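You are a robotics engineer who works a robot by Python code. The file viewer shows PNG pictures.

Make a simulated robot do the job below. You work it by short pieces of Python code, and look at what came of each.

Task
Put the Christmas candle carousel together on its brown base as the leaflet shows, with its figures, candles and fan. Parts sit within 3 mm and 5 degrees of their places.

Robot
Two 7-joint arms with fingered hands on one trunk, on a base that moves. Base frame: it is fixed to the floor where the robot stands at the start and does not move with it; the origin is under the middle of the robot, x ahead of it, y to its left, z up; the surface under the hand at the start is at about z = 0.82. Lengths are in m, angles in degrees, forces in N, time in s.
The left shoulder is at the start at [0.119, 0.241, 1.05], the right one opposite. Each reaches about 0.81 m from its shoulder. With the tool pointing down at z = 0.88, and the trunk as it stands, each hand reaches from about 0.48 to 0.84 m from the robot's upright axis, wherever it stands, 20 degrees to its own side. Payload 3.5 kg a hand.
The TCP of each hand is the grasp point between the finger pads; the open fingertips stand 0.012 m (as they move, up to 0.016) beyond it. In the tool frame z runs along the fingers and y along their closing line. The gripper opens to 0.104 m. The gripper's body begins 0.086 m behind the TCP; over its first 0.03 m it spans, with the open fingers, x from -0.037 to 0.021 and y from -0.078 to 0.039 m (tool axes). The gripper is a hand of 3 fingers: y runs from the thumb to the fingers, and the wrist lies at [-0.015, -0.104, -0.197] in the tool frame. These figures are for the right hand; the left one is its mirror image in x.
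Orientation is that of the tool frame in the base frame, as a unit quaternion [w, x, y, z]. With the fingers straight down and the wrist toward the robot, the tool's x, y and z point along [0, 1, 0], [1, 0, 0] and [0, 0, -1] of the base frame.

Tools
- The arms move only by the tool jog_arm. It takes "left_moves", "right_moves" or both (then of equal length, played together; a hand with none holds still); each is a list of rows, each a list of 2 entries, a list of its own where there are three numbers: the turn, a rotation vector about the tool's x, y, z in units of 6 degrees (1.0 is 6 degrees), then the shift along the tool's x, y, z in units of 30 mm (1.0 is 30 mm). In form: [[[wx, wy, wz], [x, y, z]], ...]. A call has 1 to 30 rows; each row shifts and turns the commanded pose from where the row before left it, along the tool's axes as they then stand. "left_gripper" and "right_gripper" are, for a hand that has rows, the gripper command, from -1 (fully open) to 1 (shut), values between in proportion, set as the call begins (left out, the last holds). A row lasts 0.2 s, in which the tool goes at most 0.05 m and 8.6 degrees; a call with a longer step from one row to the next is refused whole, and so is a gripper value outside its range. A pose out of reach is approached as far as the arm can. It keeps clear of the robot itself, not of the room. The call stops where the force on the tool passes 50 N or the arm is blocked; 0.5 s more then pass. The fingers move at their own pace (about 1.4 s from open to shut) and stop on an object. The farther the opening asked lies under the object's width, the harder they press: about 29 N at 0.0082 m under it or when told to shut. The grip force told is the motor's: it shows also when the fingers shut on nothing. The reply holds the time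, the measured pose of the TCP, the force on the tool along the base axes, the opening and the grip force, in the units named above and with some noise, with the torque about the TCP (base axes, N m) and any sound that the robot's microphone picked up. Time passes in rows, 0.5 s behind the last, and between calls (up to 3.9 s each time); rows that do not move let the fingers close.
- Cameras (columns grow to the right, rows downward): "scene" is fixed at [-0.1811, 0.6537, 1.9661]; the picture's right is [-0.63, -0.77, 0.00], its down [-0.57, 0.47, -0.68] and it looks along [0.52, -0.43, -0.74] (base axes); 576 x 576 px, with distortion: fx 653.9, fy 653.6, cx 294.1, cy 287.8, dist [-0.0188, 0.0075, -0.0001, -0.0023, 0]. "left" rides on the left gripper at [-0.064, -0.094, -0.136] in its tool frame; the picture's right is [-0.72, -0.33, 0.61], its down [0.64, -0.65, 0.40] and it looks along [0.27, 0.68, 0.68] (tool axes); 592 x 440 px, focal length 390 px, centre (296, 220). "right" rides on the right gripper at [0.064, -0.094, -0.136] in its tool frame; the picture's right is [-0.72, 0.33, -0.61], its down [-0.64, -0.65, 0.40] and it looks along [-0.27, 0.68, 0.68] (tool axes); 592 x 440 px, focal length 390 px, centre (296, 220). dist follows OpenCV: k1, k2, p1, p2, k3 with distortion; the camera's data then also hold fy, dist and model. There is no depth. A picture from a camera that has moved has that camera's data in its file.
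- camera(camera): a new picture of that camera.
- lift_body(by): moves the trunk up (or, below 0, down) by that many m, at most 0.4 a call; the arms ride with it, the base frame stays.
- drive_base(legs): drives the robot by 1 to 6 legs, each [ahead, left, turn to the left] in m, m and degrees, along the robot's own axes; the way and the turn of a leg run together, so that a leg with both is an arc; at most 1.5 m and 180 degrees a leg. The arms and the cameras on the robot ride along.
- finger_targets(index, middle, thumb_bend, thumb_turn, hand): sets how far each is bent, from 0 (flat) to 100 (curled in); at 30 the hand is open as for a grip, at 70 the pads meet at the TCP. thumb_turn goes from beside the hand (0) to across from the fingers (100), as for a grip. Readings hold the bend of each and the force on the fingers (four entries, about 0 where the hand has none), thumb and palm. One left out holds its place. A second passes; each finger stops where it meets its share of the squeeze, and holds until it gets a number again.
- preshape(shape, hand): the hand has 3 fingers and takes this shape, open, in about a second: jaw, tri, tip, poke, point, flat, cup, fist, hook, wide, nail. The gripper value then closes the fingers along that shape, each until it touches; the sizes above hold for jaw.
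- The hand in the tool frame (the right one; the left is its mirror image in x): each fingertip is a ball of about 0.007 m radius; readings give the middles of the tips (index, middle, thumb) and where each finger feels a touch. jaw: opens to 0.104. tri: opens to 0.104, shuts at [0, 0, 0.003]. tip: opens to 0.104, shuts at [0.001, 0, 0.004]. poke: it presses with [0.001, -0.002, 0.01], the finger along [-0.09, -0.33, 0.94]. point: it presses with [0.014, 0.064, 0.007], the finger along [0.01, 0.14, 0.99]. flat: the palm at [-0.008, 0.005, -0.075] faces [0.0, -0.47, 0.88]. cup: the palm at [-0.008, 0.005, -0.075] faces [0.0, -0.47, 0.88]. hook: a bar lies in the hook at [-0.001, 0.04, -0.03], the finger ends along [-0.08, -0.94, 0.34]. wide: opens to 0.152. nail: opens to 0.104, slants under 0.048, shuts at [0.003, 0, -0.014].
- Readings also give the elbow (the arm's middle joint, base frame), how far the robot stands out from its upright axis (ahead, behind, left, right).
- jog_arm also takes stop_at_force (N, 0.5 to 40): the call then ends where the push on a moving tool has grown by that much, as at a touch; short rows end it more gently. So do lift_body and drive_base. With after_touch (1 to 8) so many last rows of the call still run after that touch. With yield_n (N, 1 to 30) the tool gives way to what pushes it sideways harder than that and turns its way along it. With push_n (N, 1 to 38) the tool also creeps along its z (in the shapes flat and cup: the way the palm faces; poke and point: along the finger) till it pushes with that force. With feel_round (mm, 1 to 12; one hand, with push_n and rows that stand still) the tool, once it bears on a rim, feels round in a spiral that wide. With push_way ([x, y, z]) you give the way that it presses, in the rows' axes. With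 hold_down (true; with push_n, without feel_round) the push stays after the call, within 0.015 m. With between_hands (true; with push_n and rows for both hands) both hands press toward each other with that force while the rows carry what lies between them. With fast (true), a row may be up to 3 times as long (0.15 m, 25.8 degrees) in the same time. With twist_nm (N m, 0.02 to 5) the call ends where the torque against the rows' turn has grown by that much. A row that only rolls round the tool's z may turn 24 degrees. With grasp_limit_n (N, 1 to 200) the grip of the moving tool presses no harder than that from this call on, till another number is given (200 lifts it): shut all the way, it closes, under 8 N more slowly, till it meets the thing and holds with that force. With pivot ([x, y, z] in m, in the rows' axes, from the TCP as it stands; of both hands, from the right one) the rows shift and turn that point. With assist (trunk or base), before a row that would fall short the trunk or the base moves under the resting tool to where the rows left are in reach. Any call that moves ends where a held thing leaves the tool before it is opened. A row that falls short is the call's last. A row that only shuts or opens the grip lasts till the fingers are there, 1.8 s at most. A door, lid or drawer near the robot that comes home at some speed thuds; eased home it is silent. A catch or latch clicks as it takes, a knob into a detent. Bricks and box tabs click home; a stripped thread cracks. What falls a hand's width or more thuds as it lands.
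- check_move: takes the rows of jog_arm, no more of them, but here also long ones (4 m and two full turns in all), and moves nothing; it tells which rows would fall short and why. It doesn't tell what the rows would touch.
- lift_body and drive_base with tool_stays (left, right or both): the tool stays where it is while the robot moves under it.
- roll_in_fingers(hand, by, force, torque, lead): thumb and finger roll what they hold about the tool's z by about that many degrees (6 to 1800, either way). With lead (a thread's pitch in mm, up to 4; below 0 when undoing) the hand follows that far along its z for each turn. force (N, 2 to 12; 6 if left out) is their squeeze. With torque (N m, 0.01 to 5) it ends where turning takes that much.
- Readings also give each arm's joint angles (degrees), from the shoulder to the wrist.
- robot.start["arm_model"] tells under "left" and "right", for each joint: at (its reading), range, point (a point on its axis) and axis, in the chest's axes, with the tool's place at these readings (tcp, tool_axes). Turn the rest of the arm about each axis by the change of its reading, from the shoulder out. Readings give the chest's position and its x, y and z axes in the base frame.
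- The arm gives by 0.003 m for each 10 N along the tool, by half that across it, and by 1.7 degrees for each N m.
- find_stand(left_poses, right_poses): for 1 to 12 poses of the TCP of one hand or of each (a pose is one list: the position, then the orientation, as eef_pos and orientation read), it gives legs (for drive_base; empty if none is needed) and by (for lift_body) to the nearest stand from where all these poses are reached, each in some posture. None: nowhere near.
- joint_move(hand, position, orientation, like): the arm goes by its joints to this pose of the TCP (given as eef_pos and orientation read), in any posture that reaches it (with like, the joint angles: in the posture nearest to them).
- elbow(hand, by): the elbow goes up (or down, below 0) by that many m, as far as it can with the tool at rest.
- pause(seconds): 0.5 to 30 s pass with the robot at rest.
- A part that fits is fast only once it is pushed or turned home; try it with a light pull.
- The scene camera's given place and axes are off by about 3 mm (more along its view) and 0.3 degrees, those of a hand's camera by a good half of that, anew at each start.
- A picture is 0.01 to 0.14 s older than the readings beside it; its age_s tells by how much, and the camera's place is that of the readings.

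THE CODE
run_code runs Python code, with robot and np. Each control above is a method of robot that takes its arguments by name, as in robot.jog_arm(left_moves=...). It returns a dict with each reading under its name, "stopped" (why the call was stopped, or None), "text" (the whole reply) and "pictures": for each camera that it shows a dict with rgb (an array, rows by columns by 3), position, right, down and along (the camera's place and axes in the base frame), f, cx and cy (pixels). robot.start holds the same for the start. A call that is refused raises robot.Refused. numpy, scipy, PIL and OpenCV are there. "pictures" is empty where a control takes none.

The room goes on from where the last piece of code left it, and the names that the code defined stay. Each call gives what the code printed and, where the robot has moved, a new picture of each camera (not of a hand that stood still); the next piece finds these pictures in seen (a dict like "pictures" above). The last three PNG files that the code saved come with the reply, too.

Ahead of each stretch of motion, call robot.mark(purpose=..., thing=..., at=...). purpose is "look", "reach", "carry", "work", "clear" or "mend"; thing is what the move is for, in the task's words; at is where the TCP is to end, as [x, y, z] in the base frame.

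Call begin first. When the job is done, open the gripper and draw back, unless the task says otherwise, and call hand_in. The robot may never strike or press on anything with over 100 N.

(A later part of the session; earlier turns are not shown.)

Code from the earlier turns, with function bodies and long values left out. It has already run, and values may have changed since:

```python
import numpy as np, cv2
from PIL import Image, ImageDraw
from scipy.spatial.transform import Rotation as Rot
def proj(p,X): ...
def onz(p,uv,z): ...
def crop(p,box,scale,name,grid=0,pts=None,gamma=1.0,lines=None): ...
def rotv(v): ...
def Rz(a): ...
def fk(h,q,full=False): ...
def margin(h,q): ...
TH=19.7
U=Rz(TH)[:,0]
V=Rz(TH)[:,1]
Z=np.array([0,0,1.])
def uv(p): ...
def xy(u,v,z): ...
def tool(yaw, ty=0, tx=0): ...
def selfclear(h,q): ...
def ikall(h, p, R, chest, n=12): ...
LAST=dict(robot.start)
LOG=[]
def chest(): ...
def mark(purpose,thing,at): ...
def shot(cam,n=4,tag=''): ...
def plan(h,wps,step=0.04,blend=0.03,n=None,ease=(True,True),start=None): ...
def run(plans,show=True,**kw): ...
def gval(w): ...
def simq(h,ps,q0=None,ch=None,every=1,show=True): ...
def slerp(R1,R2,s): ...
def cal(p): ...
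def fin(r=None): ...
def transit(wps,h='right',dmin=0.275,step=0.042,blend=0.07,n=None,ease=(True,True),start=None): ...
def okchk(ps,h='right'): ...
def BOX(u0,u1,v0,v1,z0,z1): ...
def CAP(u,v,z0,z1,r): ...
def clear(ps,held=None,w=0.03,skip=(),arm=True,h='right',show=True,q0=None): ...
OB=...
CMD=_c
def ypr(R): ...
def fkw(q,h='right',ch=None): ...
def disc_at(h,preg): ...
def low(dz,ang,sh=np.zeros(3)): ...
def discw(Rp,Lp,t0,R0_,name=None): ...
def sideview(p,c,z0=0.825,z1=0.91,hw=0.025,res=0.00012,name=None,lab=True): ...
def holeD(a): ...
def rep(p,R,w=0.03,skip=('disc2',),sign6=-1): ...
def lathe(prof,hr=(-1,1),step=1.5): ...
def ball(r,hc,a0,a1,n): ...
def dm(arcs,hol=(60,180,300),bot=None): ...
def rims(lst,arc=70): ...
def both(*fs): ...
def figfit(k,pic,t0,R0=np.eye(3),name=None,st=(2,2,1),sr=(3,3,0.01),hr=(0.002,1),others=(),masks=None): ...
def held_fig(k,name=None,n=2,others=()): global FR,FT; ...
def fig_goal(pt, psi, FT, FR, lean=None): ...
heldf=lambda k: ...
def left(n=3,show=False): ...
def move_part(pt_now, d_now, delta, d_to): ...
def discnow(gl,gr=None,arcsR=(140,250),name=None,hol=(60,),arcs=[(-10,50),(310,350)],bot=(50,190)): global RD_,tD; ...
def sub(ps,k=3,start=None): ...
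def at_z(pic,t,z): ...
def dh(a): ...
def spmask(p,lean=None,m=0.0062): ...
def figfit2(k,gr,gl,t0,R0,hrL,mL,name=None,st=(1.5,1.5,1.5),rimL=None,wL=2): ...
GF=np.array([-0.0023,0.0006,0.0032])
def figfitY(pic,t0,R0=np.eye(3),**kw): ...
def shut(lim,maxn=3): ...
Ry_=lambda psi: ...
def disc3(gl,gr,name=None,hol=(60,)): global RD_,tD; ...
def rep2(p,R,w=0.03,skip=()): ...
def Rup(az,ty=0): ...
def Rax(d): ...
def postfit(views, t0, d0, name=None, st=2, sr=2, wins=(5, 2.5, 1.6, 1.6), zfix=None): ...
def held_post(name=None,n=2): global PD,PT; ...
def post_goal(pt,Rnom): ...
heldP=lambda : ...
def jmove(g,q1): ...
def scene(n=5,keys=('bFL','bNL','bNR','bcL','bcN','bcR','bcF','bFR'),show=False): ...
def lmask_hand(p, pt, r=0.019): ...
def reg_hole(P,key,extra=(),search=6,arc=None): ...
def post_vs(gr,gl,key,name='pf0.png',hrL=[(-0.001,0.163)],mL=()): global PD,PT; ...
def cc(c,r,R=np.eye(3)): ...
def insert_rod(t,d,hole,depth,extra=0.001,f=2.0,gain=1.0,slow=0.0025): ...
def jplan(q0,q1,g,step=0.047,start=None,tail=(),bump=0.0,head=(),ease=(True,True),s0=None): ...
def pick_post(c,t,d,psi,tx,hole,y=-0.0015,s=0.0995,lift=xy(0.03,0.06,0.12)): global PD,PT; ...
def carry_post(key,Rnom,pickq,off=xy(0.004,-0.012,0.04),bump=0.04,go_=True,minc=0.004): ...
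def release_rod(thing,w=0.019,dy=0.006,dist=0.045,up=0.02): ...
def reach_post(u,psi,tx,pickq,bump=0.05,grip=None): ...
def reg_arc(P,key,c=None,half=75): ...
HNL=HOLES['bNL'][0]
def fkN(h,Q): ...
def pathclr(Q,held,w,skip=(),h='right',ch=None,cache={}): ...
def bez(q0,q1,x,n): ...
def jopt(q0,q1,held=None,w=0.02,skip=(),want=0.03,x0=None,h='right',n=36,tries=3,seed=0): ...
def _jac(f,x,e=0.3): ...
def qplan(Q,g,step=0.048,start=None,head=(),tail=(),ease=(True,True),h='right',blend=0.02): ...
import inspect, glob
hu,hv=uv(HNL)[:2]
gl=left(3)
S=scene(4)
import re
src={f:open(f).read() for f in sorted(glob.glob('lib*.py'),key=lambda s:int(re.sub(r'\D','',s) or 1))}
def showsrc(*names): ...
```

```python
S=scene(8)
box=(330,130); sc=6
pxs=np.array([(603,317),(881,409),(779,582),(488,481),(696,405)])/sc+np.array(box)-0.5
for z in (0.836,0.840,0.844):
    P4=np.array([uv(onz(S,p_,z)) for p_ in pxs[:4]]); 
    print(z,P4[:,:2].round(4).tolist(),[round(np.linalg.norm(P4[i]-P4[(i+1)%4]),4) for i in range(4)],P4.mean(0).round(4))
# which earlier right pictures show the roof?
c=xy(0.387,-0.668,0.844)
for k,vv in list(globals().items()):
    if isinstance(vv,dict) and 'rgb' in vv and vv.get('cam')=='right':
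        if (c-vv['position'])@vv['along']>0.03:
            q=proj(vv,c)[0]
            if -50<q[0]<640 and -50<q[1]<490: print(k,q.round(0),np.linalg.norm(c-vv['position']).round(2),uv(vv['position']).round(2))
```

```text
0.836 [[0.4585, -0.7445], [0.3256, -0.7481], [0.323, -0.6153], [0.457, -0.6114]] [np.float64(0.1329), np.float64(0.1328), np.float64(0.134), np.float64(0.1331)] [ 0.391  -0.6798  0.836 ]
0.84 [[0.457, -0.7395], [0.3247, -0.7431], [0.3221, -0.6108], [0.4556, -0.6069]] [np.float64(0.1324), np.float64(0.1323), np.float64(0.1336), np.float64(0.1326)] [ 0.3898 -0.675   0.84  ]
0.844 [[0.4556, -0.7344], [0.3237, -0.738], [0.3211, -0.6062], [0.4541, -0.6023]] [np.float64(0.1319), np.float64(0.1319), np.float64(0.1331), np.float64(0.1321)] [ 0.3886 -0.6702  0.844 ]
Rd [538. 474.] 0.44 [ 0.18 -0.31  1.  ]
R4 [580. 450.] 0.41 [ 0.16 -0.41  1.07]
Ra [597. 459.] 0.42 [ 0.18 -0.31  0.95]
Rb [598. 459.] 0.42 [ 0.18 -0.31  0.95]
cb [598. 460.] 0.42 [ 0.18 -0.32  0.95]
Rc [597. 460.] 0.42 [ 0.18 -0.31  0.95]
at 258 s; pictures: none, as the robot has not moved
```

```python
for z in (0.865,0.87,0.875,0.88): print(z,uv(onz(S,pxs[4],z)).round(4))
for psi in (-90,-75,-60,-45,-30,-15):
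    print('psi',psi)
    print('  pick ',rep2(xy(0.389,-0.670,0.862),tool(TH+psi),skip=('roof',)))
    print('  pick+',rep2(xy(0.389,-0.670,0.95),tool(TH+psi),skip=('roof',)))
    print('  high ',rep2(xy(0.4635,0.1641,1.10),tool(TH+psi+90),skip=('spindle',)))
    print('  low  ',rep2(xy(0.4635,0.1641,1.005),tool(TH+psi+90),skip=('spindle',)))
print(chest())
```

```text
0.865 [ 0.3891 -0.6721  0.865 ]
0.87 [ 0.3876 -0.666   0.87  ]
0.875 [ 0.386  -0.6598  0.875 ]
0.88 [ 0.3845 -0.6537  0.88  ]
psi -90
  pick  sw 60 q [-36.  48.  57.  81.  25. -79.  74.] m 30 self 0.15 | hand-tray 15@0, hand-table 28@0, hand-blades 118@0, hand-candles 122@0, hand-h
  pick+ sw -30 q [ 34.  36.  83.  88. -35. -87.  11.] m 28 self 0.13 | hand-tray 103@0, hand-table 116@0, arm-cradle 117@0, arm-tray 126@0, hand-cand
  high  sw 120 q [ 125.   14. -107.  102.   79.  -87.  108.] m 28 self 0.08 | hand-pFR 117@0, hand-pFL 120@0, hand-pNL 121@0, hand-pNR 121@0, hand-tree 158@
  low   sw 105 q [ 104.   16. -101.  104.   60.  -93.  112.] m 22 self 0.10 | hand-pFR 57@0, hand-pFL 61@0, hand-tree 64@0, hand-pNL 65@0, hand-pNR 65@0, ha
psi -75
  pick  sw 60 q [-40.  45.  61.  83.  29. -69.  59.] m 26 self 0.14 | hand-tray 15@0, hand-table 28@0, hand-candles 112@0, hand-blades 119@0, hand-h
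  pick+ sw 45 q [-34.  46.  75.  90.  27. -86.  48.] m 29 self 0.14 | hand-tray 103@0, hand-table 116@0, hand-candles 127@0, hand-blades 140@0, hand
  high  sw 105 q [114.  21. -95. 106.  69. -89.  93.] m 26 self 0.10 | hand-pFL 118@0, hand-pNR 118@0, hand-pFR 119@0, hand-pNL 124@0, hand-tree 158@
  low   sw 105 q [ 105.   21. -102.  108.   57.  -84.  100.] m 31 self 0.10 | hand-pFL 57@0, hand-pNR 60@0, hand-pFR 61@0, hand-tree 64@0, hand-pNL 70@0, ha
psi -60
  pick  sw 45 q [-30.  39.  68.  82.  31. -66.  31.] m 36 self 0.13 | hand-tray 15@0, hand-table 28@0, hand-candles 103@0, hand-blades 110@0, hand-h
  pick+ sw 45 q [-37.  43.  78.  89.  36. -78.  32.] m 29 self 0.14 | hand-tray 103@0, hand-table 116@0, hand-candles 120@0, hand-blades 136@0, hand
  high  sw 90 q [102.  26. -81. 108.  63. -89.  74.] m 26 self 0.11 | hand-pNR 117@0, hand-pFL 117@0, hand-pFR 121@0, hand-pNL 128@0, hand-tree 159@
  low   sw 90 q [ 93.  27. -88. 111.  50. -83.  78.] m 32 self 0.12 | hand-pFL 55@0, hand-pNR 58@0, hand-tree 65@0, hand-pFR 66@0, hand-snow 74@0, h
psi -45
  pick  sw 45 q [-32.  38.  71.  79.  43. -61.  10.] m 34 self 0.13 | hand-tray 15@0, hand-table 28@0, hand-candles 97@0, hand-blades 103@0, hand-hu
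  pick+ sw 45 q [-39.  43.  81.  86.  47. -73.  13.] m 27 self 0.14 | hand-tray 103@0, hand-candles 115@0, hand-table 116@0, hand-blades 133@0, hand
  high  sw 75 q [ 90.  27. -67. 109.  60. -90.  53.] m 25 self 0.12 | hand-pNR 116@0, hand-pFL 117@0, hand-pFR 125@0, hand-pNL 129@0, hand-tree 159@
  low   sw 75 q [ 79.  29. -72. 111.  49. -82.  54.] m 33 self 0.12 | hand-pFL 56@0, hand-pNR 57@0, hand-tree 67@0, hand-pFR 72@0, hand-snow 76@0, h
psi -30
  pick  sw 45 q [-33.  40.  74.  73.  56. -60. -12.] m 33 self 0.13 | hand-tray 15@0, hand-table 28@0, hand-candles 94@0, hand-blades 99@0, hand-hub
  pick+ sw 45 q [-40.  44.  84.  80.  59. -71.  -7.] m 26 self 0.14 | hand-tray 103@0, hand-candles 112@0, hand-table 116@0, hand-blades 131@0, hand
  high  sw 75 q [ 91.  30. -67. 106.  68. -81.  36.] m 34 self 0.12 | hand-pFL 116@0, hand-pNR 117@0, hand-pNL 125@0, hand-pFR 128@0, hand-tree 160@
  low   sw 60 q [ 67.  27. -56. 108.  51. -83.  29.] m 32 self 0.11 | hand-pFL 54@0, hand-pNR 58@0, hand-tree 69@0, hand-pNL 71@0, hand-snow 74@0, h
psi -15
  pick  sw 45 q [-33.  44.  75.  64.  70. -63. -36.] m 33 self 0.14 | hand-tray 15@0, hand-table 28@0, hand-candles 95@0, hand-blades 97@0, hand-hub
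  pick+ sw 45 q [-41.  47.  85.  72.  71. -72. -28.] m 25 self 0.14 | hand-tray 103@0, hand-candles 112@0, hand-table 116@0, hand-blades 130@0, hand
  high  sw 60 q [ 80.  26. -52. 102.  70. -86.  14.] m 29 self 0.12 | hand-pFL 116@0, hand-pNR 118@0, hand-pNL 122@0, hand-pFR 124@0, hand-tree 162@
  low   sw 60 q [ 68.  28. -55. 104.  62. -78.  11.] m 37 self 0.12 | hand-pFL 55@0, hand-pNR 60@0, hand-pNL 66@0, hand-pFR 70@0, hand-snow 72@0, ha
(array([0.0073, 0.0346, 1.2185]), array([[ 0.7307, -0.6771,  0.0869],
       [ 0.6724,  0.7359,  0.08  ],
       [-0.1181,  0.    ,  0.993 ]]))
at 258 s; pictures: none, as the robot has not moved
```

```python
RC=xy(0.3888,-0.6705,0.8435)
OB['roofp']=BOX(0.309,0.469,-0.75,-0.59,0.825,0.8435)
Rg=tool(TH-45); g=(RC+Z*0.062-Rg@np.array([GF[0],GF[1],0]),Rg)
q0=np.array(LAST['right_joint angles'])
sols=[(sw,q) for sw,q in ikall('right',g[0]+Z*0.04,g[1],chest(),12) if q[1]<90 and q[5]<0]
for sw,q in sols: print(sw,q.round(0),margin('right',q).min().round(0))
q1=[q for sw,q in sols if abs(sw-45)<1][0]
Q=jopt(q0,q1,None,0.03)
ps=qplan(Q,(g[0]+Z*0.04,g[1]),tail=[g]); print(len(ps),okchk(ps)); qs=simq('right',ps,every=2); clear(sub(ps),None,0.03)
```

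```text
-30.0 [ 26.  40.  95.  86.  -4. -92. -34.] 23.0
-15.0 [ 13.  40.  92.  86.   7. -92. -24.] 23.0
0.0 [  1.  40.  89.  86.  18. -90. -13.] 25.0
15.0 [-12.  40.  86.  86.  28. -86.  -4.] 29.0
30.0 [-25.  41.  83.  86.  38. -80.   5.] 35.0
45.0 [-38.  42.  81.  86.  47. -73.  14.] 28.0
60.0 [-52.  44.  78.  86.  54. -64.  21.] 14.0
75.0 [-65.  46.  77.  86.  62. -55.  27.] 1.0
jopt cost 0.350 clear 27 (mid 27) self 47
26 True
0 [0.351 0.225 0.964] [  48.   17. -100.  115.  -54.  -74.   -1.] err 0.000 self 0.049 elbow [ 0.33 -0.16  0.99]
2 [0.376 0.206 1.036] [ 49.  17. -94. 120. -59. -80.   2.] err 0.000 self 0.053 elbow [ 0.34 -0.16  1.  ]
4 [0.429 0.149 1.077] [ 49.  22. -86. 126. -59. -87.   6.] err 0.000 self 0.072 elbow [ 0.35 -0.18  1.  ]
6 [0.485 0.072 1.076] [ 47.  30. -77. 130. -55. -92.  14.] err 0.000 self 0.094 elbow [ 0.35 -0.23  1.01]
8 [ 0.526 -0.01   1.051] [ 43.  41. -68. 133. -47. -95.  23.] err 0.000 self 0.115 elbow [ 0.34 -0.29  1.02]
10 [ 0.551 -0.095  1.018] [ 36.  53. -60. 134. -36. -95.  36.] err 0.000 self 0.141 elbow [ 0.32 -0.35  1.05]
12 [ 0.56  -0.183  0.983] [ 29.  67. -52. 134. -24. -92.  52.] err 0.000 self 0.165 elbow [ 0.3  -0.41  1.09]
14 [ 0.556 -0.274  0.955] [ 20.  84. -47. 133. -10. -84.  73.] err 0.000 self 0.178 elbow [ 0.27 -0.45  1.17]
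16 [ 0.539 -0.366  0.94 ] [ 15. 103. -51. 128.   1. -69.  96.] err 0.000 self 0.177 elbow [ 0.26 -0.45  1.27]
18 [ 0.514 -0.457  0.941] [ 17. 117. -63. 121.   7. -48. 114.] err 0.000 self 0.166 elbow [ 0.23 -0.45  1.33]
20 [ 0.479 -0.545  0.952] [ 22. 124. -75. 110.  10. -26. 126.] err 0.000 self 0.159 elbow [ 0.21 -0.44  1.36]
22 [ 0.43  -0.626  0.955] [ 26. 125. -87.  96.  13.  -7. 132.] err 0.000 self 0.158 elbow [ 0.19 -0.45  1.36]
24 [ 0.39  -0.668  0.921] [ 33. 120. -99.  85.  14.   0. 134.] err 0.000 self 0.164 elbow [ 0.18 -0.46  1.33]
25 [ 0.39  -0.668  0.906] [  36.  117. -101.   84.   14.   -1.  133.] err 0.000 self 0.166 elbow [ 0.18 -0.47  1.31]
clear: hand-spindle 26@15, hand-roof 26@77, hand-pNL 28@6, hand-blades 39@50, hand-table 42@0, hand-pNR 46@22
at 258 s; pictures: scene
```

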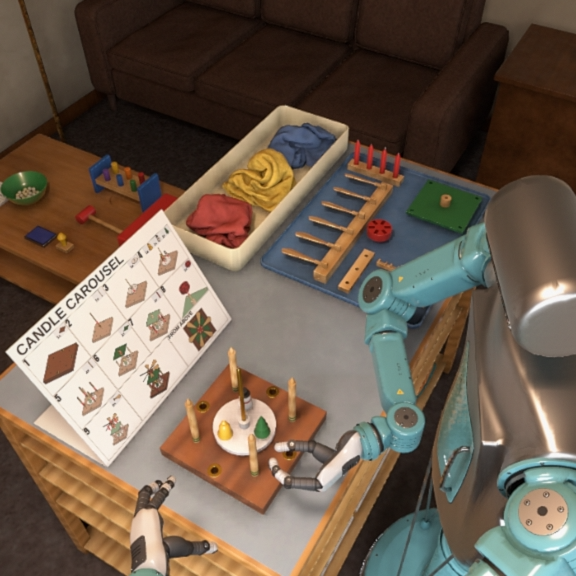

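```python
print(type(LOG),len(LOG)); 
prev=None
for r in LOG:
    try:
        p=np.array(r['right_eef_pos']); q=np.array(r['right_joint angles'])
    except Exception as e:
        print(type(r), list(r)[:10] if isinstance(r,dict) else r); break
    if prev is None or np.linalg.norm(p-prev)>0.15:
        Rr=Rot.from_quat(np.roll(r['right_orientation'],-1)).as_matrix()
        print(round(r.get('time',0),1),uv(p).round(2),q.round(0),'z',uv(Rr[:,2]).round(1),'y',uv(Rr[:,1]).round(1),'elbow',uv(np.array(r['right_elbow'])).round(2) if 'right_elbow' in r else '')
    prev=p
for q in Q[::8]: print(q.round(0), uv(fkw(q)[0]).round(2), uv(chest()[0]+chest()[1]@fk('right',q,True)[2][3]).round(2))
showsrc('ik')
```

```text
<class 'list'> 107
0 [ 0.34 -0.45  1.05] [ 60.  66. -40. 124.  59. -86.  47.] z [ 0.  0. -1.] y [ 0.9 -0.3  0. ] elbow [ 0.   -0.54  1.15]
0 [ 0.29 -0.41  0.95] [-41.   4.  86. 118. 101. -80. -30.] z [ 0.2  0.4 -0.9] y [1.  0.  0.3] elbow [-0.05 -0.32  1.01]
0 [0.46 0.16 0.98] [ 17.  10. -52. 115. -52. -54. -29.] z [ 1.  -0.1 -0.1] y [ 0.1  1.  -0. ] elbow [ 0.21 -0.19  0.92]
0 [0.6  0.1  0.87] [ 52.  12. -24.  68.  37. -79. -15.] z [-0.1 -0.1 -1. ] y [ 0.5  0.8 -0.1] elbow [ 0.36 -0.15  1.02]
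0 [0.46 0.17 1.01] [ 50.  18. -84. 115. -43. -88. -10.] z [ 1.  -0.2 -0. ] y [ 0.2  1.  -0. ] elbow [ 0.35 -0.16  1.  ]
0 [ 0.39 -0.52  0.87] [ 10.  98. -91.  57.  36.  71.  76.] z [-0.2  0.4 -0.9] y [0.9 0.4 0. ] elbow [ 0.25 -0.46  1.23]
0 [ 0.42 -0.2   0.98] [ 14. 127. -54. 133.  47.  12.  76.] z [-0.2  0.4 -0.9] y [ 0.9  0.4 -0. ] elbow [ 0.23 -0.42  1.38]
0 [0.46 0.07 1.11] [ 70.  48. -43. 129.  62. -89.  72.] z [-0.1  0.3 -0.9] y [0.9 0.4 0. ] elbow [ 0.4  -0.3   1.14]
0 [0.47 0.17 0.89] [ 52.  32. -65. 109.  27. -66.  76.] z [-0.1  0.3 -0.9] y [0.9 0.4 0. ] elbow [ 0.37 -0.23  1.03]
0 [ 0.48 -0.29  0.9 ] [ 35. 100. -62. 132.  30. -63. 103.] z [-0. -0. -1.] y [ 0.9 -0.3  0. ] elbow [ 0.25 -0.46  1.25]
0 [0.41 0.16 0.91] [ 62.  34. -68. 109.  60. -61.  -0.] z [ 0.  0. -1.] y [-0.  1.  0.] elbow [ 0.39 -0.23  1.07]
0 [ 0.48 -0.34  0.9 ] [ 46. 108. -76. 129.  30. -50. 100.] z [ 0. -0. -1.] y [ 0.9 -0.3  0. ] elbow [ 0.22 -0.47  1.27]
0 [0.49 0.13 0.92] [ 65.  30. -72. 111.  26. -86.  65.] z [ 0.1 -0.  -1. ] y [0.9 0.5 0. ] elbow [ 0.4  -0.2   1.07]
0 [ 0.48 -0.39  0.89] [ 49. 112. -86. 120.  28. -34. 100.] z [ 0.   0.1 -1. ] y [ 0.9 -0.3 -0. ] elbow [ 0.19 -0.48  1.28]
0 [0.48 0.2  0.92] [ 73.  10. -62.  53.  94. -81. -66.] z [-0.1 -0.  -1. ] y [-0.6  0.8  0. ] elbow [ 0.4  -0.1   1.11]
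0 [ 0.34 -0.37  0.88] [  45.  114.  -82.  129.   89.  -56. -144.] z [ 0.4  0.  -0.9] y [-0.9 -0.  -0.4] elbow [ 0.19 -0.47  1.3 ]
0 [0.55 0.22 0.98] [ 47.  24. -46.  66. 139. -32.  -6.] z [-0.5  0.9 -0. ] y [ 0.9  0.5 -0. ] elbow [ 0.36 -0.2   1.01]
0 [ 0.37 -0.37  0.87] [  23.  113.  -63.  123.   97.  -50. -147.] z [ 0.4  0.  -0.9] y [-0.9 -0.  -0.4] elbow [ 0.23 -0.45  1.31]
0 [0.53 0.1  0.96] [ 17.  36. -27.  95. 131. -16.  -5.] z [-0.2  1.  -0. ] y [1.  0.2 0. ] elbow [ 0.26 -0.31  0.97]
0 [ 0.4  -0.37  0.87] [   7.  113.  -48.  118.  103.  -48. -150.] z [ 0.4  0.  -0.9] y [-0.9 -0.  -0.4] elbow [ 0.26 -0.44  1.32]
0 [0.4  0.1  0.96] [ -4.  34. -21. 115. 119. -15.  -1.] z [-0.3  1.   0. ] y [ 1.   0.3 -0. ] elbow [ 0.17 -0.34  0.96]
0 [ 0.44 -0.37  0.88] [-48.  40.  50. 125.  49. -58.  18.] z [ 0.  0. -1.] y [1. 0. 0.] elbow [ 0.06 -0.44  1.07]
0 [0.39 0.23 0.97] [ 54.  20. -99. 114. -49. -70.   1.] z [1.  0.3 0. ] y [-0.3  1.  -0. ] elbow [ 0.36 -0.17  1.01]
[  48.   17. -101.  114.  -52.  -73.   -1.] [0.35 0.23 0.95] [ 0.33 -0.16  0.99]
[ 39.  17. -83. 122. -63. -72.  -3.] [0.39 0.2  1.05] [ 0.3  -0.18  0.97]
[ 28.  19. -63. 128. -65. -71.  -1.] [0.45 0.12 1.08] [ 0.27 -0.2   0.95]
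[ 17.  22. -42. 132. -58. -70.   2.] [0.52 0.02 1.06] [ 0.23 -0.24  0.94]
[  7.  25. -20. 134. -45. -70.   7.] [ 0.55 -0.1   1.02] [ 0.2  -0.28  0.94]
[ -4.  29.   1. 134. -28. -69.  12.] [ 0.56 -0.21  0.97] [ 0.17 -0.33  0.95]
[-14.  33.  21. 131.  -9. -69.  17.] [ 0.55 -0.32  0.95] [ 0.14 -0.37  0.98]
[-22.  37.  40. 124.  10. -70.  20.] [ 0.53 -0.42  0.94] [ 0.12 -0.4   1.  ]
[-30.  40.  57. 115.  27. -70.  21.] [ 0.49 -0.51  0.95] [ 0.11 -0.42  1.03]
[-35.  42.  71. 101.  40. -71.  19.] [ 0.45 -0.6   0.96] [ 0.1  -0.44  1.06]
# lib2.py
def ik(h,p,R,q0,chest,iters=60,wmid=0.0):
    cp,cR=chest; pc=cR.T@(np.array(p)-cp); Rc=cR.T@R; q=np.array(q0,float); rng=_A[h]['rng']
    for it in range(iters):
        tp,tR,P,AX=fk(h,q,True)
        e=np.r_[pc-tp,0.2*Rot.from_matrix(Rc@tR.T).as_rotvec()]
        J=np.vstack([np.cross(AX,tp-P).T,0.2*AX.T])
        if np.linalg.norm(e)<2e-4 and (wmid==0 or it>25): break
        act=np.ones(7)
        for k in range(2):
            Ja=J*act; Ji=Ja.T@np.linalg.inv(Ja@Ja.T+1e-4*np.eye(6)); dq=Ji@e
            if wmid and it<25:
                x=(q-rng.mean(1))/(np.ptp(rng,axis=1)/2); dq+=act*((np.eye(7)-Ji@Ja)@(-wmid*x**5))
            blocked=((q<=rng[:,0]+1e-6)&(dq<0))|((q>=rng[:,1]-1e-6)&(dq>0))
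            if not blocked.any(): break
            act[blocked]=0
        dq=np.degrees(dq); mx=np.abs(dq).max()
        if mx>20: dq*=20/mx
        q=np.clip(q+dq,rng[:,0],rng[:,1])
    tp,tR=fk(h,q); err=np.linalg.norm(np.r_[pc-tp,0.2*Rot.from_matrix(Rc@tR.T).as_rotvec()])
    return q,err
at 258 s; pictures: none, as the robot has not moved
```

```python
SPx=xy(0.4636,0.1641,1.0498)
def trial(psi,show=False):
    Rg=tool(TH+psi); g=(RC+Z*0.062-Rg@np.array([GF[0],GF[1],0]),Rg)
    p0,R0=CMD['right']
    w1=(xy(0.33,0.12,1.05),slerp(R0,Rg,0.22) if 'slerp' in globals() else rotv(0.22*Rot.from_matrix(Rg@R0.T).as_rotvec())@R0)
    sols=[(sw,q) for sw,q in ikall('right',g[0]+Z*0.04,g[1],chest(),12) if q[1]<90 and q[5]<0]
    q1=min(sols,key=lambda s:abs(s[0]-45))[1]
    Q=jopt(q0,q1,None,0.03,tries=1)
    ps=qplan(Q,(g[0]+Z*0.04,g[1]),tail=[g]); qs=simq('right',ps,show=False)
    dn=[(g[0]-Z*0.046*s,Rg) for s in (0.5,1)]; qs2=simq('right',dn,q0=qs[-1],show=False)
    Rp=tool(TH+psi+90)
    back=transit([(dn[-1][0]+Z*0.08,Rg),(xy(0.47,-0.3,1.05),tool(TH+psi+45)),(xy(0.4635,0.0,1.105),tool(TH+psi+80)),(xy(0.4635,0.164,1.10),Rp)],start=dn[-1])
    qs3=simq('right',back,q0=qs2[-1],show=False)
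    dn2=[(xy(0.4635,0.164,z),Rp) for z in (1.07,1.04,1.005)]; qs4=simq('right',dn2,q0=qs3[-1],show=False)
    allq=np.array(qs+qs2+qs3+qs4)
    print(psi,len(ps),len(back),'pick',qs2[-1].round(0),'high',qs3[-1].round(0),'low',qs4[-1].round(0),'min margin',min(margin('right',q).min() for q in allq).round(0),'max dq',np.abs(np.diff(allq,axis=0)).max().round(0))
    return ps
PSs={psi:trial(psi) for psi in (-90,-70,-45,-25,-10)}
```

```text
jopt cost 0.394 clear 26 (mid 26) self 47
-90 28 25 pick [ 25. 107. -85.  80.  70. -35. 119.] high [ -66.  147.  107.  117.   60. -106.  102.] low [-66. 147.  90. 115.  56. -90. 106.] min margin 0.0 max dq 27.0
jopt cost 1.362 clear 3 (mid 3) self 38
-70 34 25 pick [-35.  42.  63.  83.  28. -68.  49.] high [-66. 147. 107. 116.  60. -98.  84.] low [-66. 147.  69. 121.  59. -70. 101.] min margin 0.0 max dq 26.0
jopt cost 0.350 clear 27 (mid 27) self 47
-45 26 25 pick [  49.  112. -111.   79.   11.   -4.  132.] high [-66. 147.  86. 112.  73. -71.  64.] low [-66. 147.  68. 116.  62. -56.  75.] min margin 0.0 max dq 24.0
jopt cost 0.353 clear 27 (mid 27) self 46
-25 26 24 pick [  66.  113. -123.   71.   18.   13.  102.] high [-43. 147.  48. 103. -45.  26. 172.] low [-57. 147.  48. 101. -54.  19. 172.] min margin 0.0 max dq 32.0
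jopt cost 1.810 clear -9 (mid -9) self 41
-10 32 24 pick [ 102.  121. -127.   61.  138.  -33.  -55.] high [-59. 147.  74. 100. 104. -47.   8.] low [-66. 147.  65. 104.  92. -34.  15.] min margin 0.0 max dq 21.0
at 258 s; pictures: none, as the robot has not moved
```

```python
import time
def roofheld(OT=np.array([GF[0],GF[1],0.016]),yaw=45):
    # capsules over the roof plate in tool frame
    Ry_=Rz(yaw); return [(OT+Ry_@np.array([-0.075,y,0.008]),OT+Ry_@np.array([0.075,y,0.008]),0.012) for y in np.linspace(-0.072,0.072,7)]
def backpath(psi,x,start):
    u1,z1,a1,u2,v2,z2,a2=x
    return plan('right',[(start[0]+Z*0.06,start[1]),(xy(u1,-0.36,z1),tool(TH+psi+a1)),(xy(u2,v2,z2),tool(TH+psi+a2)),(xy(0.4635,0.03,1.105),tool(TH+psi+85)),(xy(0.4635,0.164,1.10),tool(TH+psi+90))],step=0.047,blend=0.08,start=start)
rs=np.random.default_rng(0); res_=[]
t0=time.time()
for psi,qp in ((-45,[49,112,-111,79,11,-4,132]),(-45,[-32,38,71,79,43,-61,10]),(-70,[-35,42,63,83,28,-68,49]),(-90,[25,107,-85,80,70,-35,119]),(-25,[66,113,-123,71,18,13,102])):
    Rg=tool(TH+psi); st=(RC+Z*0.016,Rg); out=[]
    for k in range(25):
        x=[rs.uniform(0.42,0.62),rs.uniform(0.93,1.0),rs.uniform(0,70),rs.uniform(0.45,0.62),rs.uniform(-0.2,-0.08),rs.uniform(0.93,1.08),rs.uniform(30,90)]
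        ps=backpath(psi,x,st); qs=np.array(simq('right',ps,q0=qp,show=False))
        out.append((min(margin('right',q).min() for q in qs),len(ps),np.round(x,2).tolist(),qs[-1].round(0)))
    out.sort(key=lambda o:-o[0]); print(psi,qp,round(time.time()-t0))
    for o in out[:4]: print('   ',round(o[0]),*o[1:])
```

```text
-45 [49, 112, -111, 79, 11, -4, 132] 6
    0 24 [0.55, 0.95, 2.87, 0.45, -0.1, 1.07, 66.4] [-66. 147.  85. 111.  73. -67.  62.]
    0 24 [0.57, 0.97, 65.46, 0.59, -0.2, 1.06, 32.02] [-66. 147.  85. 111.  73. -67.  62.]
    0 24 [0.57, 0.94, 60.42, 0.54, -0.16, 0.99, 31.7] [-66. 147.  85. 111.  73. -67.  62.]
    0 23 [0.44, 0.98, 45.3, 0.55, -0.15, 1.08, 88.85] [-35. 147.  34. 109. -30.  12. 172.]
-45 [-32, 38, 71, 79, 43, -61, 10] 10
    8 28 [0.55, 0.97, 5.16, 0.49, -0.13, 0.99, 89.52] [  76.   19.  -49.  109.   48. -103.   43.]
    8 27 [0.49, 1.0, 13.95, 0.54, -0.2, 0.95, 83.01] [  76.   19.  -49.  109.   48. -103.   43.]
    8 26 [0.5, 0.97, 8.59, 0.61, -0.12, 1.05, 83.81] [  76.   19.  -48.  109.   48. -103.   43.]
    8 23 [0.58, 0.99, 22.56, 0.59, -0.17, 0.98, 55.05] [  76.   19.  -48.  109.   48. -103.   43.]
-70 [-35, 42, 63, 83, 28, -68, 49] 14
    0 24 [0.6, 0.94, 41.3, 0.57, -0.18, 0.98, 72.96] [  86.   17.  -62.  107.   47. -111.   73.]
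    0 24 [0.6, 0.95, 16.73, 0.59, -0.13, 1.0, 45.37] [  87.   18.  -63.  107.   48. -110.   73.]
    0 23 [0.43, 0.93, 40.6, 0.48, -0.08, 0.95, 57.13] [  87.   18.  -63.  107.   48. -110.   73.]
    0 23 [0.5, 0.95, 52.41, 0.56, -0.11, 0.94, 51.16] [  87.   18.  -63.  107.   48. -110.   73.]
-90 [25, 107, -85, 80, 70, -35, 119] 16
    0 24 [0.57, 0.97, 22.69, 0.57, -0.14, 1.08, 76.56] [ 101.   16.  -79.  102.   59. -111.   99.]
    0 24 [0.59, 0.95, 10.66, 0.48, -0.15, 1.01, 41.68] [ 108.   16.  -88.  102.   66. -104.  103.]
    0 24 [0.58, 0.99, 22.12, 0.54, -0.13, 1.04, 38.85] [ 108.   16.  -87.  102.   66. -104.  103.]
    0 23 [0.48, 0.98, 39.77, 0.6, -0.15, 0.99, 48.39] [ 101.   16.  -79.  102.   59. -110.  100.]
-25 [66, 113, -123, 71, 18, 13, 102] 22
    0 23 [0.59, 0.93, 50.28, 0.52, -0.14, 0.96, 85.77] [-43. 147.  48. 103. -45.  26. 172.]
    0 23 [0.46, 0.97, 41.81, 0.6, -0.14, 1.05, 61.43] [-43. 147.  48. 103. -45.  26. 172.]
    0 25 [0.61, 0.98, 63.85, 0.61, -0.1, 0.95, 37.47] [-61. 147.  77. 105.  88. -53.  35.]
    0 25 [0.54, 0.95, 26.96, 0.48, -0.11, 1.06, 37.97] [-61. 147.  77. 105.  88. -53.  35.]
at 258 s; pictures: none, as the robot has not moved
```

```python
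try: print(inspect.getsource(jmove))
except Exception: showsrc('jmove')
showsrc('pathclr')
psi=-32
Rg=tool(TH+psi); g=(RC+Z*0.075-Rg@np.array([GF[0],GF[1],0]),Rg)
sols=[(sw,q) for sw,q in ikall('right',g[0],g[1],chest(),12) if q[1]<90 and q[5]<0]
q1=min(sols,key=lambda s:abs(s[0]-35))[1]; print(q1.round(0))
qp=simq('right',[(RC+Z*0.016,Rg)],q0=q1,show=False)[-1]
for x in ([0.58,0.99,22,0.57,-0.17,1.0,55],[0.52,0.99,30,0.52,-0.15,1.05,60]):
    ps=backpath(psi,x,(RC+Z*0.016,Rg)); qs=np.array(simq('right',ps,q0=qp,show=False)); ql=simq('right',[(xy(0.4635,0.164,z),ps[-1][1]) for z in (1.07,1.04,1.005)],q0=qs[-1],show=False)
    print(len(ps),min(margin('right',q).min() for q in qs),qs[-1].round(0),ql[-1].round(0),min(selfclear('right',q) for q in qs))
p0,R0=CMD['right']
for tgt in ([0.40,0.0,1.05],[0.37,0.03,1.04],[0.44,-0.02,1.05]):
  for f in (0.2,0.35):
    R1=rotv(f*Rot.from_matrix(Rg@R0.T).as_rotvec())@R0
    ps=plan('right',[(xy(0.335,0.18,1.02),rotv(0.3*f*Rot.from_matrix(Rg@R0.T).as_rotvec())@R0),(xy(*tgt),R1)],step=0.045,blend=0.06,ease=(True,False))
    qs=simq('right',ps,show=False); print(tgt,f,len(ps),qs[-1].round(0),'m',min(margin('right',q).min() for q in qs).round(0),'self',round(min(selfclear('right',q) for q in qs),3)); clear(sub(ps))
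    QQ=np.linspace(qs[-1],q1,40); d_,ds,P_,R_=pathclr(QQ,None,0.04,()); print('    joint-linear clear',d_.min().round(3),ds.min().round(3),'zmin',P_[:,2].min().round(3))
```

```text
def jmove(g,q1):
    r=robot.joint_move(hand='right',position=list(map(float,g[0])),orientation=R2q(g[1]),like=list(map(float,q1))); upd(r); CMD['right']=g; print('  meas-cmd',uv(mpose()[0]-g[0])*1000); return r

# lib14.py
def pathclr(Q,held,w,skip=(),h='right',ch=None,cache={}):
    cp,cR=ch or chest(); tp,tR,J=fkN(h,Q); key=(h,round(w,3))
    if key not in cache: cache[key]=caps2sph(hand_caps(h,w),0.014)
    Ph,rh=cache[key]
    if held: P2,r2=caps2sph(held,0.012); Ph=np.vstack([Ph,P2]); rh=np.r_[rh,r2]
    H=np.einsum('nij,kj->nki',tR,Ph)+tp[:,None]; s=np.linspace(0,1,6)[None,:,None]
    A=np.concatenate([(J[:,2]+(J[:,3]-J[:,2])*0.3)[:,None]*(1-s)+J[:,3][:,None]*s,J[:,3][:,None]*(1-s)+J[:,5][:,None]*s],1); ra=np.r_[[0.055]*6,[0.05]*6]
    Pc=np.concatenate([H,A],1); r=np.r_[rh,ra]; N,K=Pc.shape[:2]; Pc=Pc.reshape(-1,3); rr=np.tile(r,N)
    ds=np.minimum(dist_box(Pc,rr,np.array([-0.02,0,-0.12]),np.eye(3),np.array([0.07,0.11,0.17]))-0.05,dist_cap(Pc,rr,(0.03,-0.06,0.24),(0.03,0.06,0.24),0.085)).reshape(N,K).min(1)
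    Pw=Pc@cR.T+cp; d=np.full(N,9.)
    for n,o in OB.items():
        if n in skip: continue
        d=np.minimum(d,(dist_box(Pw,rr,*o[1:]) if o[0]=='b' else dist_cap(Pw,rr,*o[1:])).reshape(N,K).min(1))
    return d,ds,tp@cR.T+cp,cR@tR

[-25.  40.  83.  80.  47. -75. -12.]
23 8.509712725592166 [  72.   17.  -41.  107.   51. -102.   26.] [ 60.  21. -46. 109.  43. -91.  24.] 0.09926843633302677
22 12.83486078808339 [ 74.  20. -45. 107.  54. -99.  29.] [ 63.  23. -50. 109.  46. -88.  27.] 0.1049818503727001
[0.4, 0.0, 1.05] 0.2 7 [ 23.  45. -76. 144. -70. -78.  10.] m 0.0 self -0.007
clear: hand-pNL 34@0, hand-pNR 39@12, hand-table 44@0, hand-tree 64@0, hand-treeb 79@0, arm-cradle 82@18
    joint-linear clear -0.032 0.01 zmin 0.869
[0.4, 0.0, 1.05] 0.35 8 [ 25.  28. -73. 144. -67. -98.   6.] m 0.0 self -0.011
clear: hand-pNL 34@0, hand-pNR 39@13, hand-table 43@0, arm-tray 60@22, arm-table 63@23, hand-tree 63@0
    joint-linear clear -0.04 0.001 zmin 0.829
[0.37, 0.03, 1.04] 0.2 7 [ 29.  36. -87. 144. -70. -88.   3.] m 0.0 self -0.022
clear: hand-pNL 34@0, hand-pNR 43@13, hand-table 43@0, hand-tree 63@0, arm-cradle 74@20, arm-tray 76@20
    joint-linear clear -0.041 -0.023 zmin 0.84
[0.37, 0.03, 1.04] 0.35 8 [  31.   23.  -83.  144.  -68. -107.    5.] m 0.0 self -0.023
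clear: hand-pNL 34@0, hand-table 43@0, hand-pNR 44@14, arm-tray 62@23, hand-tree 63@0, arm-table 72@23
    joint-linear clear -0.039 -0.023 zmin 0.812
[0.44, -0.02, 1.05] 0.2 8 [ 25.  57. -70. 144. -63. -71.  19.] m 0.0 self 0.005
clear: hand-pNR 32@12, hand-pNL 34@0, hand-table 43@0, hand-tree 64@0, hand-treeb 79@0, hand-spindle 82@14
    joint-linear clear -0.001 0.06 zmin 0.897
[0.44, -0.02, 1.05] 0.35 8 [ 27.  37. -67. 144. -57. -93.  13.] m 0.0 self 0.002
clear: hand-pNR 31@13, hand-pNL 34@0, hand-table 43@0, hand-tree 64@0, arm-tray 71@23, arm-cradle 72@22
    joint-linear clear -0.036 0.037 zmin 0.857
at 258 s; pictures: none, as the robot has not moved
```

```python
Q=jopt(q0,q1,None,0.03,want=0.035,tries=2)
psA=qplan(Q,g,step=0.046); qsA=simq('right',psA,show=False); clear(sub(psA),None,0.04)
for k in range(6,15):
    QQ=np.linspace(qsA[k],q1,40); d_,ds,P_,R_=pathclr(QQ,None,0.04,()); ln=P_-P_[0]; e=(P_[-1]-P_[0])/np.linalg.norm(P_[-1]-P_[0])
    print(k,uv(psA[k][0]).round(2),qsA[k].round(0),'joint-linear clear',d_.min().round(3),ds.min().round(3),'zmin',P_[:,2].min().round(3),'dev',np.linalg.norm(ln-np.outer(ln@e,e),axis=1).max().round(3))
print(qsA[-1].round(0))
```

```text
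jopt cost 0.376 clear 31 (mid 34) self 47
clear: hand-pNL 34@0, hand-spindle 34@17, hand-roof 40@83, hand-table 41@0, hand-blades 46@56, hand-pNR 54@22
6 [0.48 0.09 1.08] [ 50.  39. -81. 134. -53. -80.  26.] joint-linear clear -0.038 0.091 zmin 0.86 dev 0.216
7 [0.51 0.06 1.07] [ 50.  44. -77. 134. -48. -81.  31.] joint-linear clear -0.028 0.106 zmin 0.871 dev 0.198
8 [0.53 0.02 1.06] [ 49.  49. -74. 134. -42. -81.  36.] joint-linear clear -0.018 0.123 zmin 0.881 dev 0.18
9 [ 0.55 -0.01  1.04] [ 48.  54. -71. 134. -36. -81.  40.] joint-linear clear -0.008 0.132 zmin 0.89 dev 0.164
10 [ 0.57 -0.05  1.03] [ 47.  59. -68. 133. -30. -80.  45.] joint-linear clear 0.001 0.132 zmin 0.898 dev 0.15
11 [ 0.59 -0.09  1.01] [ 46.  64. -65. 132. -24. -79.  50.] joint-linear clear 0.009 0.132 zmin 0.905 dev 0.138
12 [ 0.6  -0.13  1.  ] [ 44.  69. -63. 130. -17. -77.  54.] joint-linear clear 0.017 0.132 zmin 0.911 dev 0.128
13 [ 0.6  -0.17  0.98] [ 43.  75. -62. 128. -11. -74.  59.] joint-linear clear 0.023 0.132 zmin 0.915 dev 0.12
14 [ 0.61 -0.21  0.97] [ 42.  80. -60. 126.  -5. -70.  63.] joint-linear clear 0.03 0.132 zmin 0.918 dev 0.115
[  34.  118. -103.   80.   48.   12.   90.]
at 258 s; pictures: none, as the robot has not moved
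```

```python
rv=Rot.from_matrix(Rg@R0.T).as_rotvec(); print(np.degrees(np.linalg.norm(rv)))
def outpath(x):
    P=[xy(0.385,0.195,1.05),xy(x[0],0.03,x[1]),xy(x[2],-0.25,x[3]),xy(x[4],-0.52,x[5])]
    fr=[0.08,x[6],x[7],x[8]]; pert=[0*U,x[9:12],x[12:15],x[15:18]]
    W=[(p,rotv(np.radians(np.array(e)))@rotv(f*rv)@R0) for p,f,e in zip(P,fr,pert)]
    return plan('right',W+[g],step=0.047,blend=0.09)
def evalp(ps,q0,held=None,w=0.04,skip=()):
    qs=np.array(simq('right',ps,q0=q0,show=False)); d_,ds,P_,R_=pathclr(qs,held,w,skip)
    err=np.linalg.norm(P_-np.array([p for p,_ in ps]),axis=1).max()
    return qs,min(margin('right',q).min() for q in qs),d_.min(),ds.min(),err
rs=np.random.default_rng(1); out=[]; t0=time.time()
while time.time()-t0<50:
    f=np.sort(rs.uniform(0.1,0.95,3))
    x=np.r_[rs.uniform(0.49,0.58),rs.uniform(1.0,1.09),rs.uniform(0.52,0.66),rs.uniform(0.96,1.08),rs.uniform(0.45,0.6),rs.uniform(0.95,1.05),f,rs.normal(0,12,9)]
    ps=outpath(x); qs,m,d_,ds,err=evalp(ps,q0)
    out.append((qs[-1][1]<90,m,d_,ds,err,len(ps),qs[:,1].max(),x,qs[-1]))
ok=[o for o in out if o[0] and o[4]<0.002]; print(len(out),len(ok))
ok.sort(key=lambda o:-(min(o[1],12)+min(o[2],0.03)*500+min(o[3],0.045)*400-0.2*o[6]-0.5*o[5]))
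for o in ok[:8]: print(np.round(o[1:7],3),o[7].round(2).tolist(),o[8].round(0))
```

```text
151.48992315470002
252 41
[ 6.083  0.015  0.048  0.    28.    57.946] [0.5, 1.07, 0.63, 1.04, 0.48, 0.95, 0.38, 0.74, 0.82, 3.31, -6.01, -12.99, -12.13, -0.1, -12.09, 5.92, 7.05, 6.34] [-39.  42.  79.  80.  57. -66.  -4.]
[ 4.637  0.016  0.048  0.    29.    52.91 ] [0.51, 1.08, 0.58, 0.96, 0.6, 0.96, 0.32, 0.83, 0.89, 1.94, 19.1, -10.38, -7.82, -0.48, 3.04, 15.6, -7.78, -1.69] [-43.  43.  78.  80.  60. -63.  -2.]
[ 6.405  0.018  0.048  0.    28.    71.708] [0.51, 1.09, 0.64, 1.08, 0.48, 1.0, 0.42, 0.73, 0.81, 4.94, -6.66, -4.81, 7.57, -3.38, -3.74, -0.49, 14.71, -3.26] [-31.  41.  81.  80.  51. -71.  -8.]
[ 0.1    0.016  0.048  0.    29.    40.518] [0.51, 1.08, 0.56, 1.08, 0.5, 0.98, 0.47, 0.75, 0.79, -4.84, 8.82, -6.82, -4.37, 0.45, 8.75, -2.65, 18.2, -10.89] [-10.  39.  89.  80.  35. -83. -21.]
[ 4.119  0.014  0.048  0.    30.    55.215] [0.5, 1.06, 0.6, 1.03, 0.59, 0.96, 0.4, 0.84, 0.85, 1.8, 7.06, -0.33, -6.02, 6.98, 2.26, -5.31, 0.26, -1.23] [-30.  41.  82.  80.  50. -72.  -9.]
[ 2.079  0.02   0.048  0.    29.    69.074] [0.5, 1.09, 0.65, 1.0, 0.46, 1.03, 0.43, 0.63, 0.93, -23.78, 4.63, 13.6, 19.0, -11.27, -10.59, -8.23, -7.58, -19.37] [-50.  44.  76.  80.  65. -58.   1.]
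[ 9.9    0.005  0.048  0.    32.    63.67 ] [0.53, 1.04, 0.62, 0.99, 0.56, 1.0, 0.56, 0.7, 0.92, 11.42, 6.93, -4.25, -2.56, -4.31, -4.07, -29.02, -0.91, -4.77] [-33.  41.  81.  80.  53. -70.  -7.]
[ 0.     0.018  0.048  0.    35.    39.737] [0.52, 1.09, 0.57, 0.98, 0.55, 0.97, 0.66, 0.68, 0.68, 17.62, -6.47, -16.55, -4.31, 33.51, 2.84, -14.57, -3.04, -11.93] [-17.  40.  86.  80.  41. -80. -17.]
at 258 s; pictures: none, as the robot has not moved
```

```python
def rotlen(ps,R0):
    RR=Rot.from_matrix(np.array([R0]+[R for _,R in ps])); return np.degrees(np.linalg.norm((RR[:-1].inv()*RR[1:]).as_rotvec(),axis=1).sum())
def outpath(x):
    P=[xy(x[18],x[19],x[20]),xy(x[0],0.03,x[1]),xy(x[2],-0.25,x[3]),xy(x[4],-0.52,x[5])]
    fr=[x[21],x[6],x[7],x[8]]; pert=[0*U,x[9:12],x[12:15],x[15:18]]
    W=[(p,rotv(np.radians(np.array(e)))@rotv(f*rv)@R0) for p,f,e in zip(P,fr,pert)]
    return plan('right',W+[g],step=0.047,blend=0.09)
def score(x):
    ps=outpath(x); qs,m,d_,ds,err=evalp(ps,q0)
    return (min(m,10)*1.0+min(d_,0.032)*900+min(ds,0.045)*400-0.25*max(qs[:,1].max()-58,0)-0.5*len(ps)-0.05*rotlen(ps,R0)-err*3000-50*(qs[-1][1]>90)),(m,d_,ds,err,len(ps),qs[:,1].max(),rotlen(ps,R0))
def hill(score,x,sig,T=60,seed=0):
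    rs=np.random.default_rng(seed); s,info=score(x); t0=time.time()
    while time.time()-t0<T:
        y=x+sig*rs.normal(size=len(x))*(rs.random(len(x))<0.35); s2,i2=score(y)
        if s2>s: x,s,info=y,s2,i2
    print(round(s,2),np.round(info,3)); return x
x=np.r_[ok[0][7],0.37,0.2,1.06,0.05]
sig=np.r_[[0.015]*6,[0.04]*3,[4]*9,[0.012]*3,0.03]
x=hill(score,x,sig,70)
ps=outpath(x); print(x.round(2),okchk(ps)); simq('right',ps,every=2); clear(sub(ps),None,0.04)
```

```text
30.36 [  9.224   0.032   0.046   0.     33.     58.019 172.277]
Traceback (most recent call last):
  File "code191", line 20, in <module>
    ps=outpath(x); print(x.round(2),okchk(ps)); simq('right',ps,every=2); clear(sub(ps),None,0.04)
                                    ~~~~~^^^^
Refused: the rows must be a list of 1 to 30 entries
at 258 s; pictures: none, as the robot has not moved
```

```python
showsrc('sample','dense')
def score2(x):
    s,i=score(x); return s-1.5*max(i[4]-30,0),i
x=hill(score2,x,sig,60,seed=3)
ps=outpath(x); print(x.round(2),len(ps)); simq('right',ps,every=2); clear(sub(ps),None,0.04)
```

```text
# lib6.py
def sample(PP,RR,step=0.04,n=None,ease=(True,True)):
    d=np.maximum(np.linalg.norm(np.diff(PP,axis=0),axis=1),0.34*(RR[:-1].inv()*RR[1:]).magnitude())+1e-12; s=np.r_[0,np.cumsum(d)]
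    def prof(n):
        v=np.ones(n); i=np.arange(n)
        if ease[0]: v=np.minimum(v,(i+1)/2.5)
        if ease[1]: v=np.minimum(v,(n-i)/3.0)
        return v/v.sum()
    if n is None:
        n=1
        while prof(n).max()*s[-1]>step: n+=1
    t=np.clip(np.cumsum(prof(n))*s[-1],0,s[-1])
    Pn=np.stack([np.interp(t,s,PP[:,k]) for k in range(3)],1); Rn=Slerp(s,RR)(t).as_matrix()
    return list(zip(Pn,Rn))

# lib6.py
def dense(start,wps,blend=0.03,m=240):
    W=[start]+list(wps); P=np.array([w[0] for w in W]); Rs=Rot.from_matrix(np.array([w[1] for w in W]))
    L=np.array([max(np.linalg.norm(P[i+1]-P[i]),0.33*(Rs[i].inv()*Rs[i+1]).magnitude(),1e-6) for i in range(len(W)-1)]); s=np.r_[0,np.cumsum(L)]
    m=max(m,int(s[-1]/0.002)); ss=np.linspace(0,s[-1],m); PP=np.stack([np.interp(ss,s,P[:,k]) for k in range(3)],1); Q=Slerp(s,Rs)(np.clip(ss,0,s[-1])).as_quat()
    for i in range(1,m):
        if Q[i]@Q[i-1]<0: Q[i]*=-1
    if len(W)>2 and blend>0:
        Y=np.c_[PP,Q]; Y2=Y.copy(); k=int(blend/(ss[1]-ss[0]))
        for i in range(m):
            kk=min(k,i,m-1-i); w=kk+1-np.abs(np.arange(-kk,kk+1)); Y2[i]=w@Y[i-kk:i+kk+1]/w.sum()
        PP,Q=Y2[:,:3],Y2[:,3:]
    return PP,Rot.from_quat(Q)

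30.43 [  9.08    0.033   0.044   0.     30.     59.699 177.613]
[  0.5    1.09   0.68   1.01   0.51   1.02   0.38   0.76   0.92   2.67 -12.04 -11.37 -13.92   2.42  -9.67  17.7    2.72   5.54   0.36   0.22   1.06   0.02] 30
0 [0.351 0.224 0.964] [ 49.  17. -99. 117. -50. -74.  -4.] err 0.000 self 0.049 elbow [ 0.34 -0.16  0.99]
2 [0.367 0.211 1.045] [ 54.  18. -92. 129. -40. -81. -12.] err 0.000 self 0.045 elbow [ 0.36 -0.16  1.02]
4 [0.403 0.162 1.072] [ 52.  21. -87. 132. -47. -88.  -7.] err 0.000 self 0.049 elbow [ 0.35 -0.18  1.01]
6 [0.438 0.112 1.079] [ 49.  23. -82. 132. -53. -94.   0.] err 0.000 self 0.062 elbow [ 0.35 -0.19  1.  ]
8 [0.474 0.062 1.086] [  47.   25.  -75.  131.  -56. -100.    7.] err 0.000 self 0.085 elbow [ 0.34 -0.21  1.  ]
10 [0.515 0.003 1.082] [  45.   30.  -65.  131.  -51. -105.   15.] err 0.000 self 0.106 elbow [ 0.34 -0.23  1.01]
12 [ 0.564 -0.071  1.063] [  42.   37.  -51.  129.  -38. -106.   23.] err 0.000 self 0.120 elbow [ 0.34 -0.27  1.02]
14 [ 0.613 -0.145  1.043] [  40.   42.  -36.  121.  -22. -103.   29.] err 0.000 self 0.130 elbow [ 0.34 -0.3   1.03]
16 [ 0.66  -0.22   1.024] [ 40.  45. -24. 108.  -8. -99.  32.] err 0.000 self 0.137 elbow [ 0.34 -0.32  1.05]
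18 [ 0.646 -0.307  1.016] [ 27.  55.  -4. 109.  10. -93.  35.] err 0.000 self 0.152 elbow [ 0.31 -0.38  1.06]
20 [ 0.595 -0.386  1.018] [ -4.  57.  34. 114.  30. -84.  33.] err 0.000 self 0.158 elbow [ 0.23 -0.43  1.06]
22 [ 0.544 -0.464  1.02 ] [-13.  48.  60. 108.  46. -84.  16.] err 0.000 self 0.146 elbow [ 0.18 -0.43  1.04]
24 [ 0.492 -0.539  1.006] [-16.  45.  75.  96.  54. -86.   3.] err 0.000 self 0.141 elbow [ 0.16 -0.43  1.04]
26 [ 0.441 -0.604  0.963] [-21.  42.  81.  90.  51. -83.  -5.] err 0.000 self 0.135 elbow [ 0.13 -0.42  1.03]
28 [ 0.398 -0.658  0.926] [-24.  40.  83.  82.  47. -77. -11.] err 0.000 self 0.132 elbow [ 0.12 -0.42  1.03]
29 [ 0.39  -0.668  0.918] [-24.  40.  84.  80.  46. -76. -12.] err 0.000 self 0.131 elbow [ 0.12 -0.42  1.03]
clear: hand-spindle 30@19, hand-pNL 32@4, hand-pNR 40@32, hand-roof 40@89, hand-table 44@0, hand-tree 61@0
at 258 s; pictures: none, as the robot has not moved
```

```python
assert okchk(ps)
mark('reach','roof',RC+Z*0.016)
r=run({'right':ps},right_gripper=gval(0.042)); fin()
R75=shot('right',3); S=scene(4)
crop(R75,(0,0,592,440),2,'r.png',pts=proj(cal(R75),np.array([RC,RC+Z*0.023]+[RC+Rz(1.6)@(U*a+V*b)*0.0661 for a in (1,-1) for b in (1,-1)])))
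```

```text
check: right hand would fall short: row 2, 3, 4 (row 2: the arm would meet the robot's body; short by 0.003 m and 0.0 degrees; another posture of the arm reaches the last pose; with assist the robot looks for a place from which the rows are in reach)
Traceback (most recent call last):
  File "code193", line 1, in <module>
    assert okchk(ps)
           ~~~~~^^^^
AssertionError
at 258 s; pictures: scene
```

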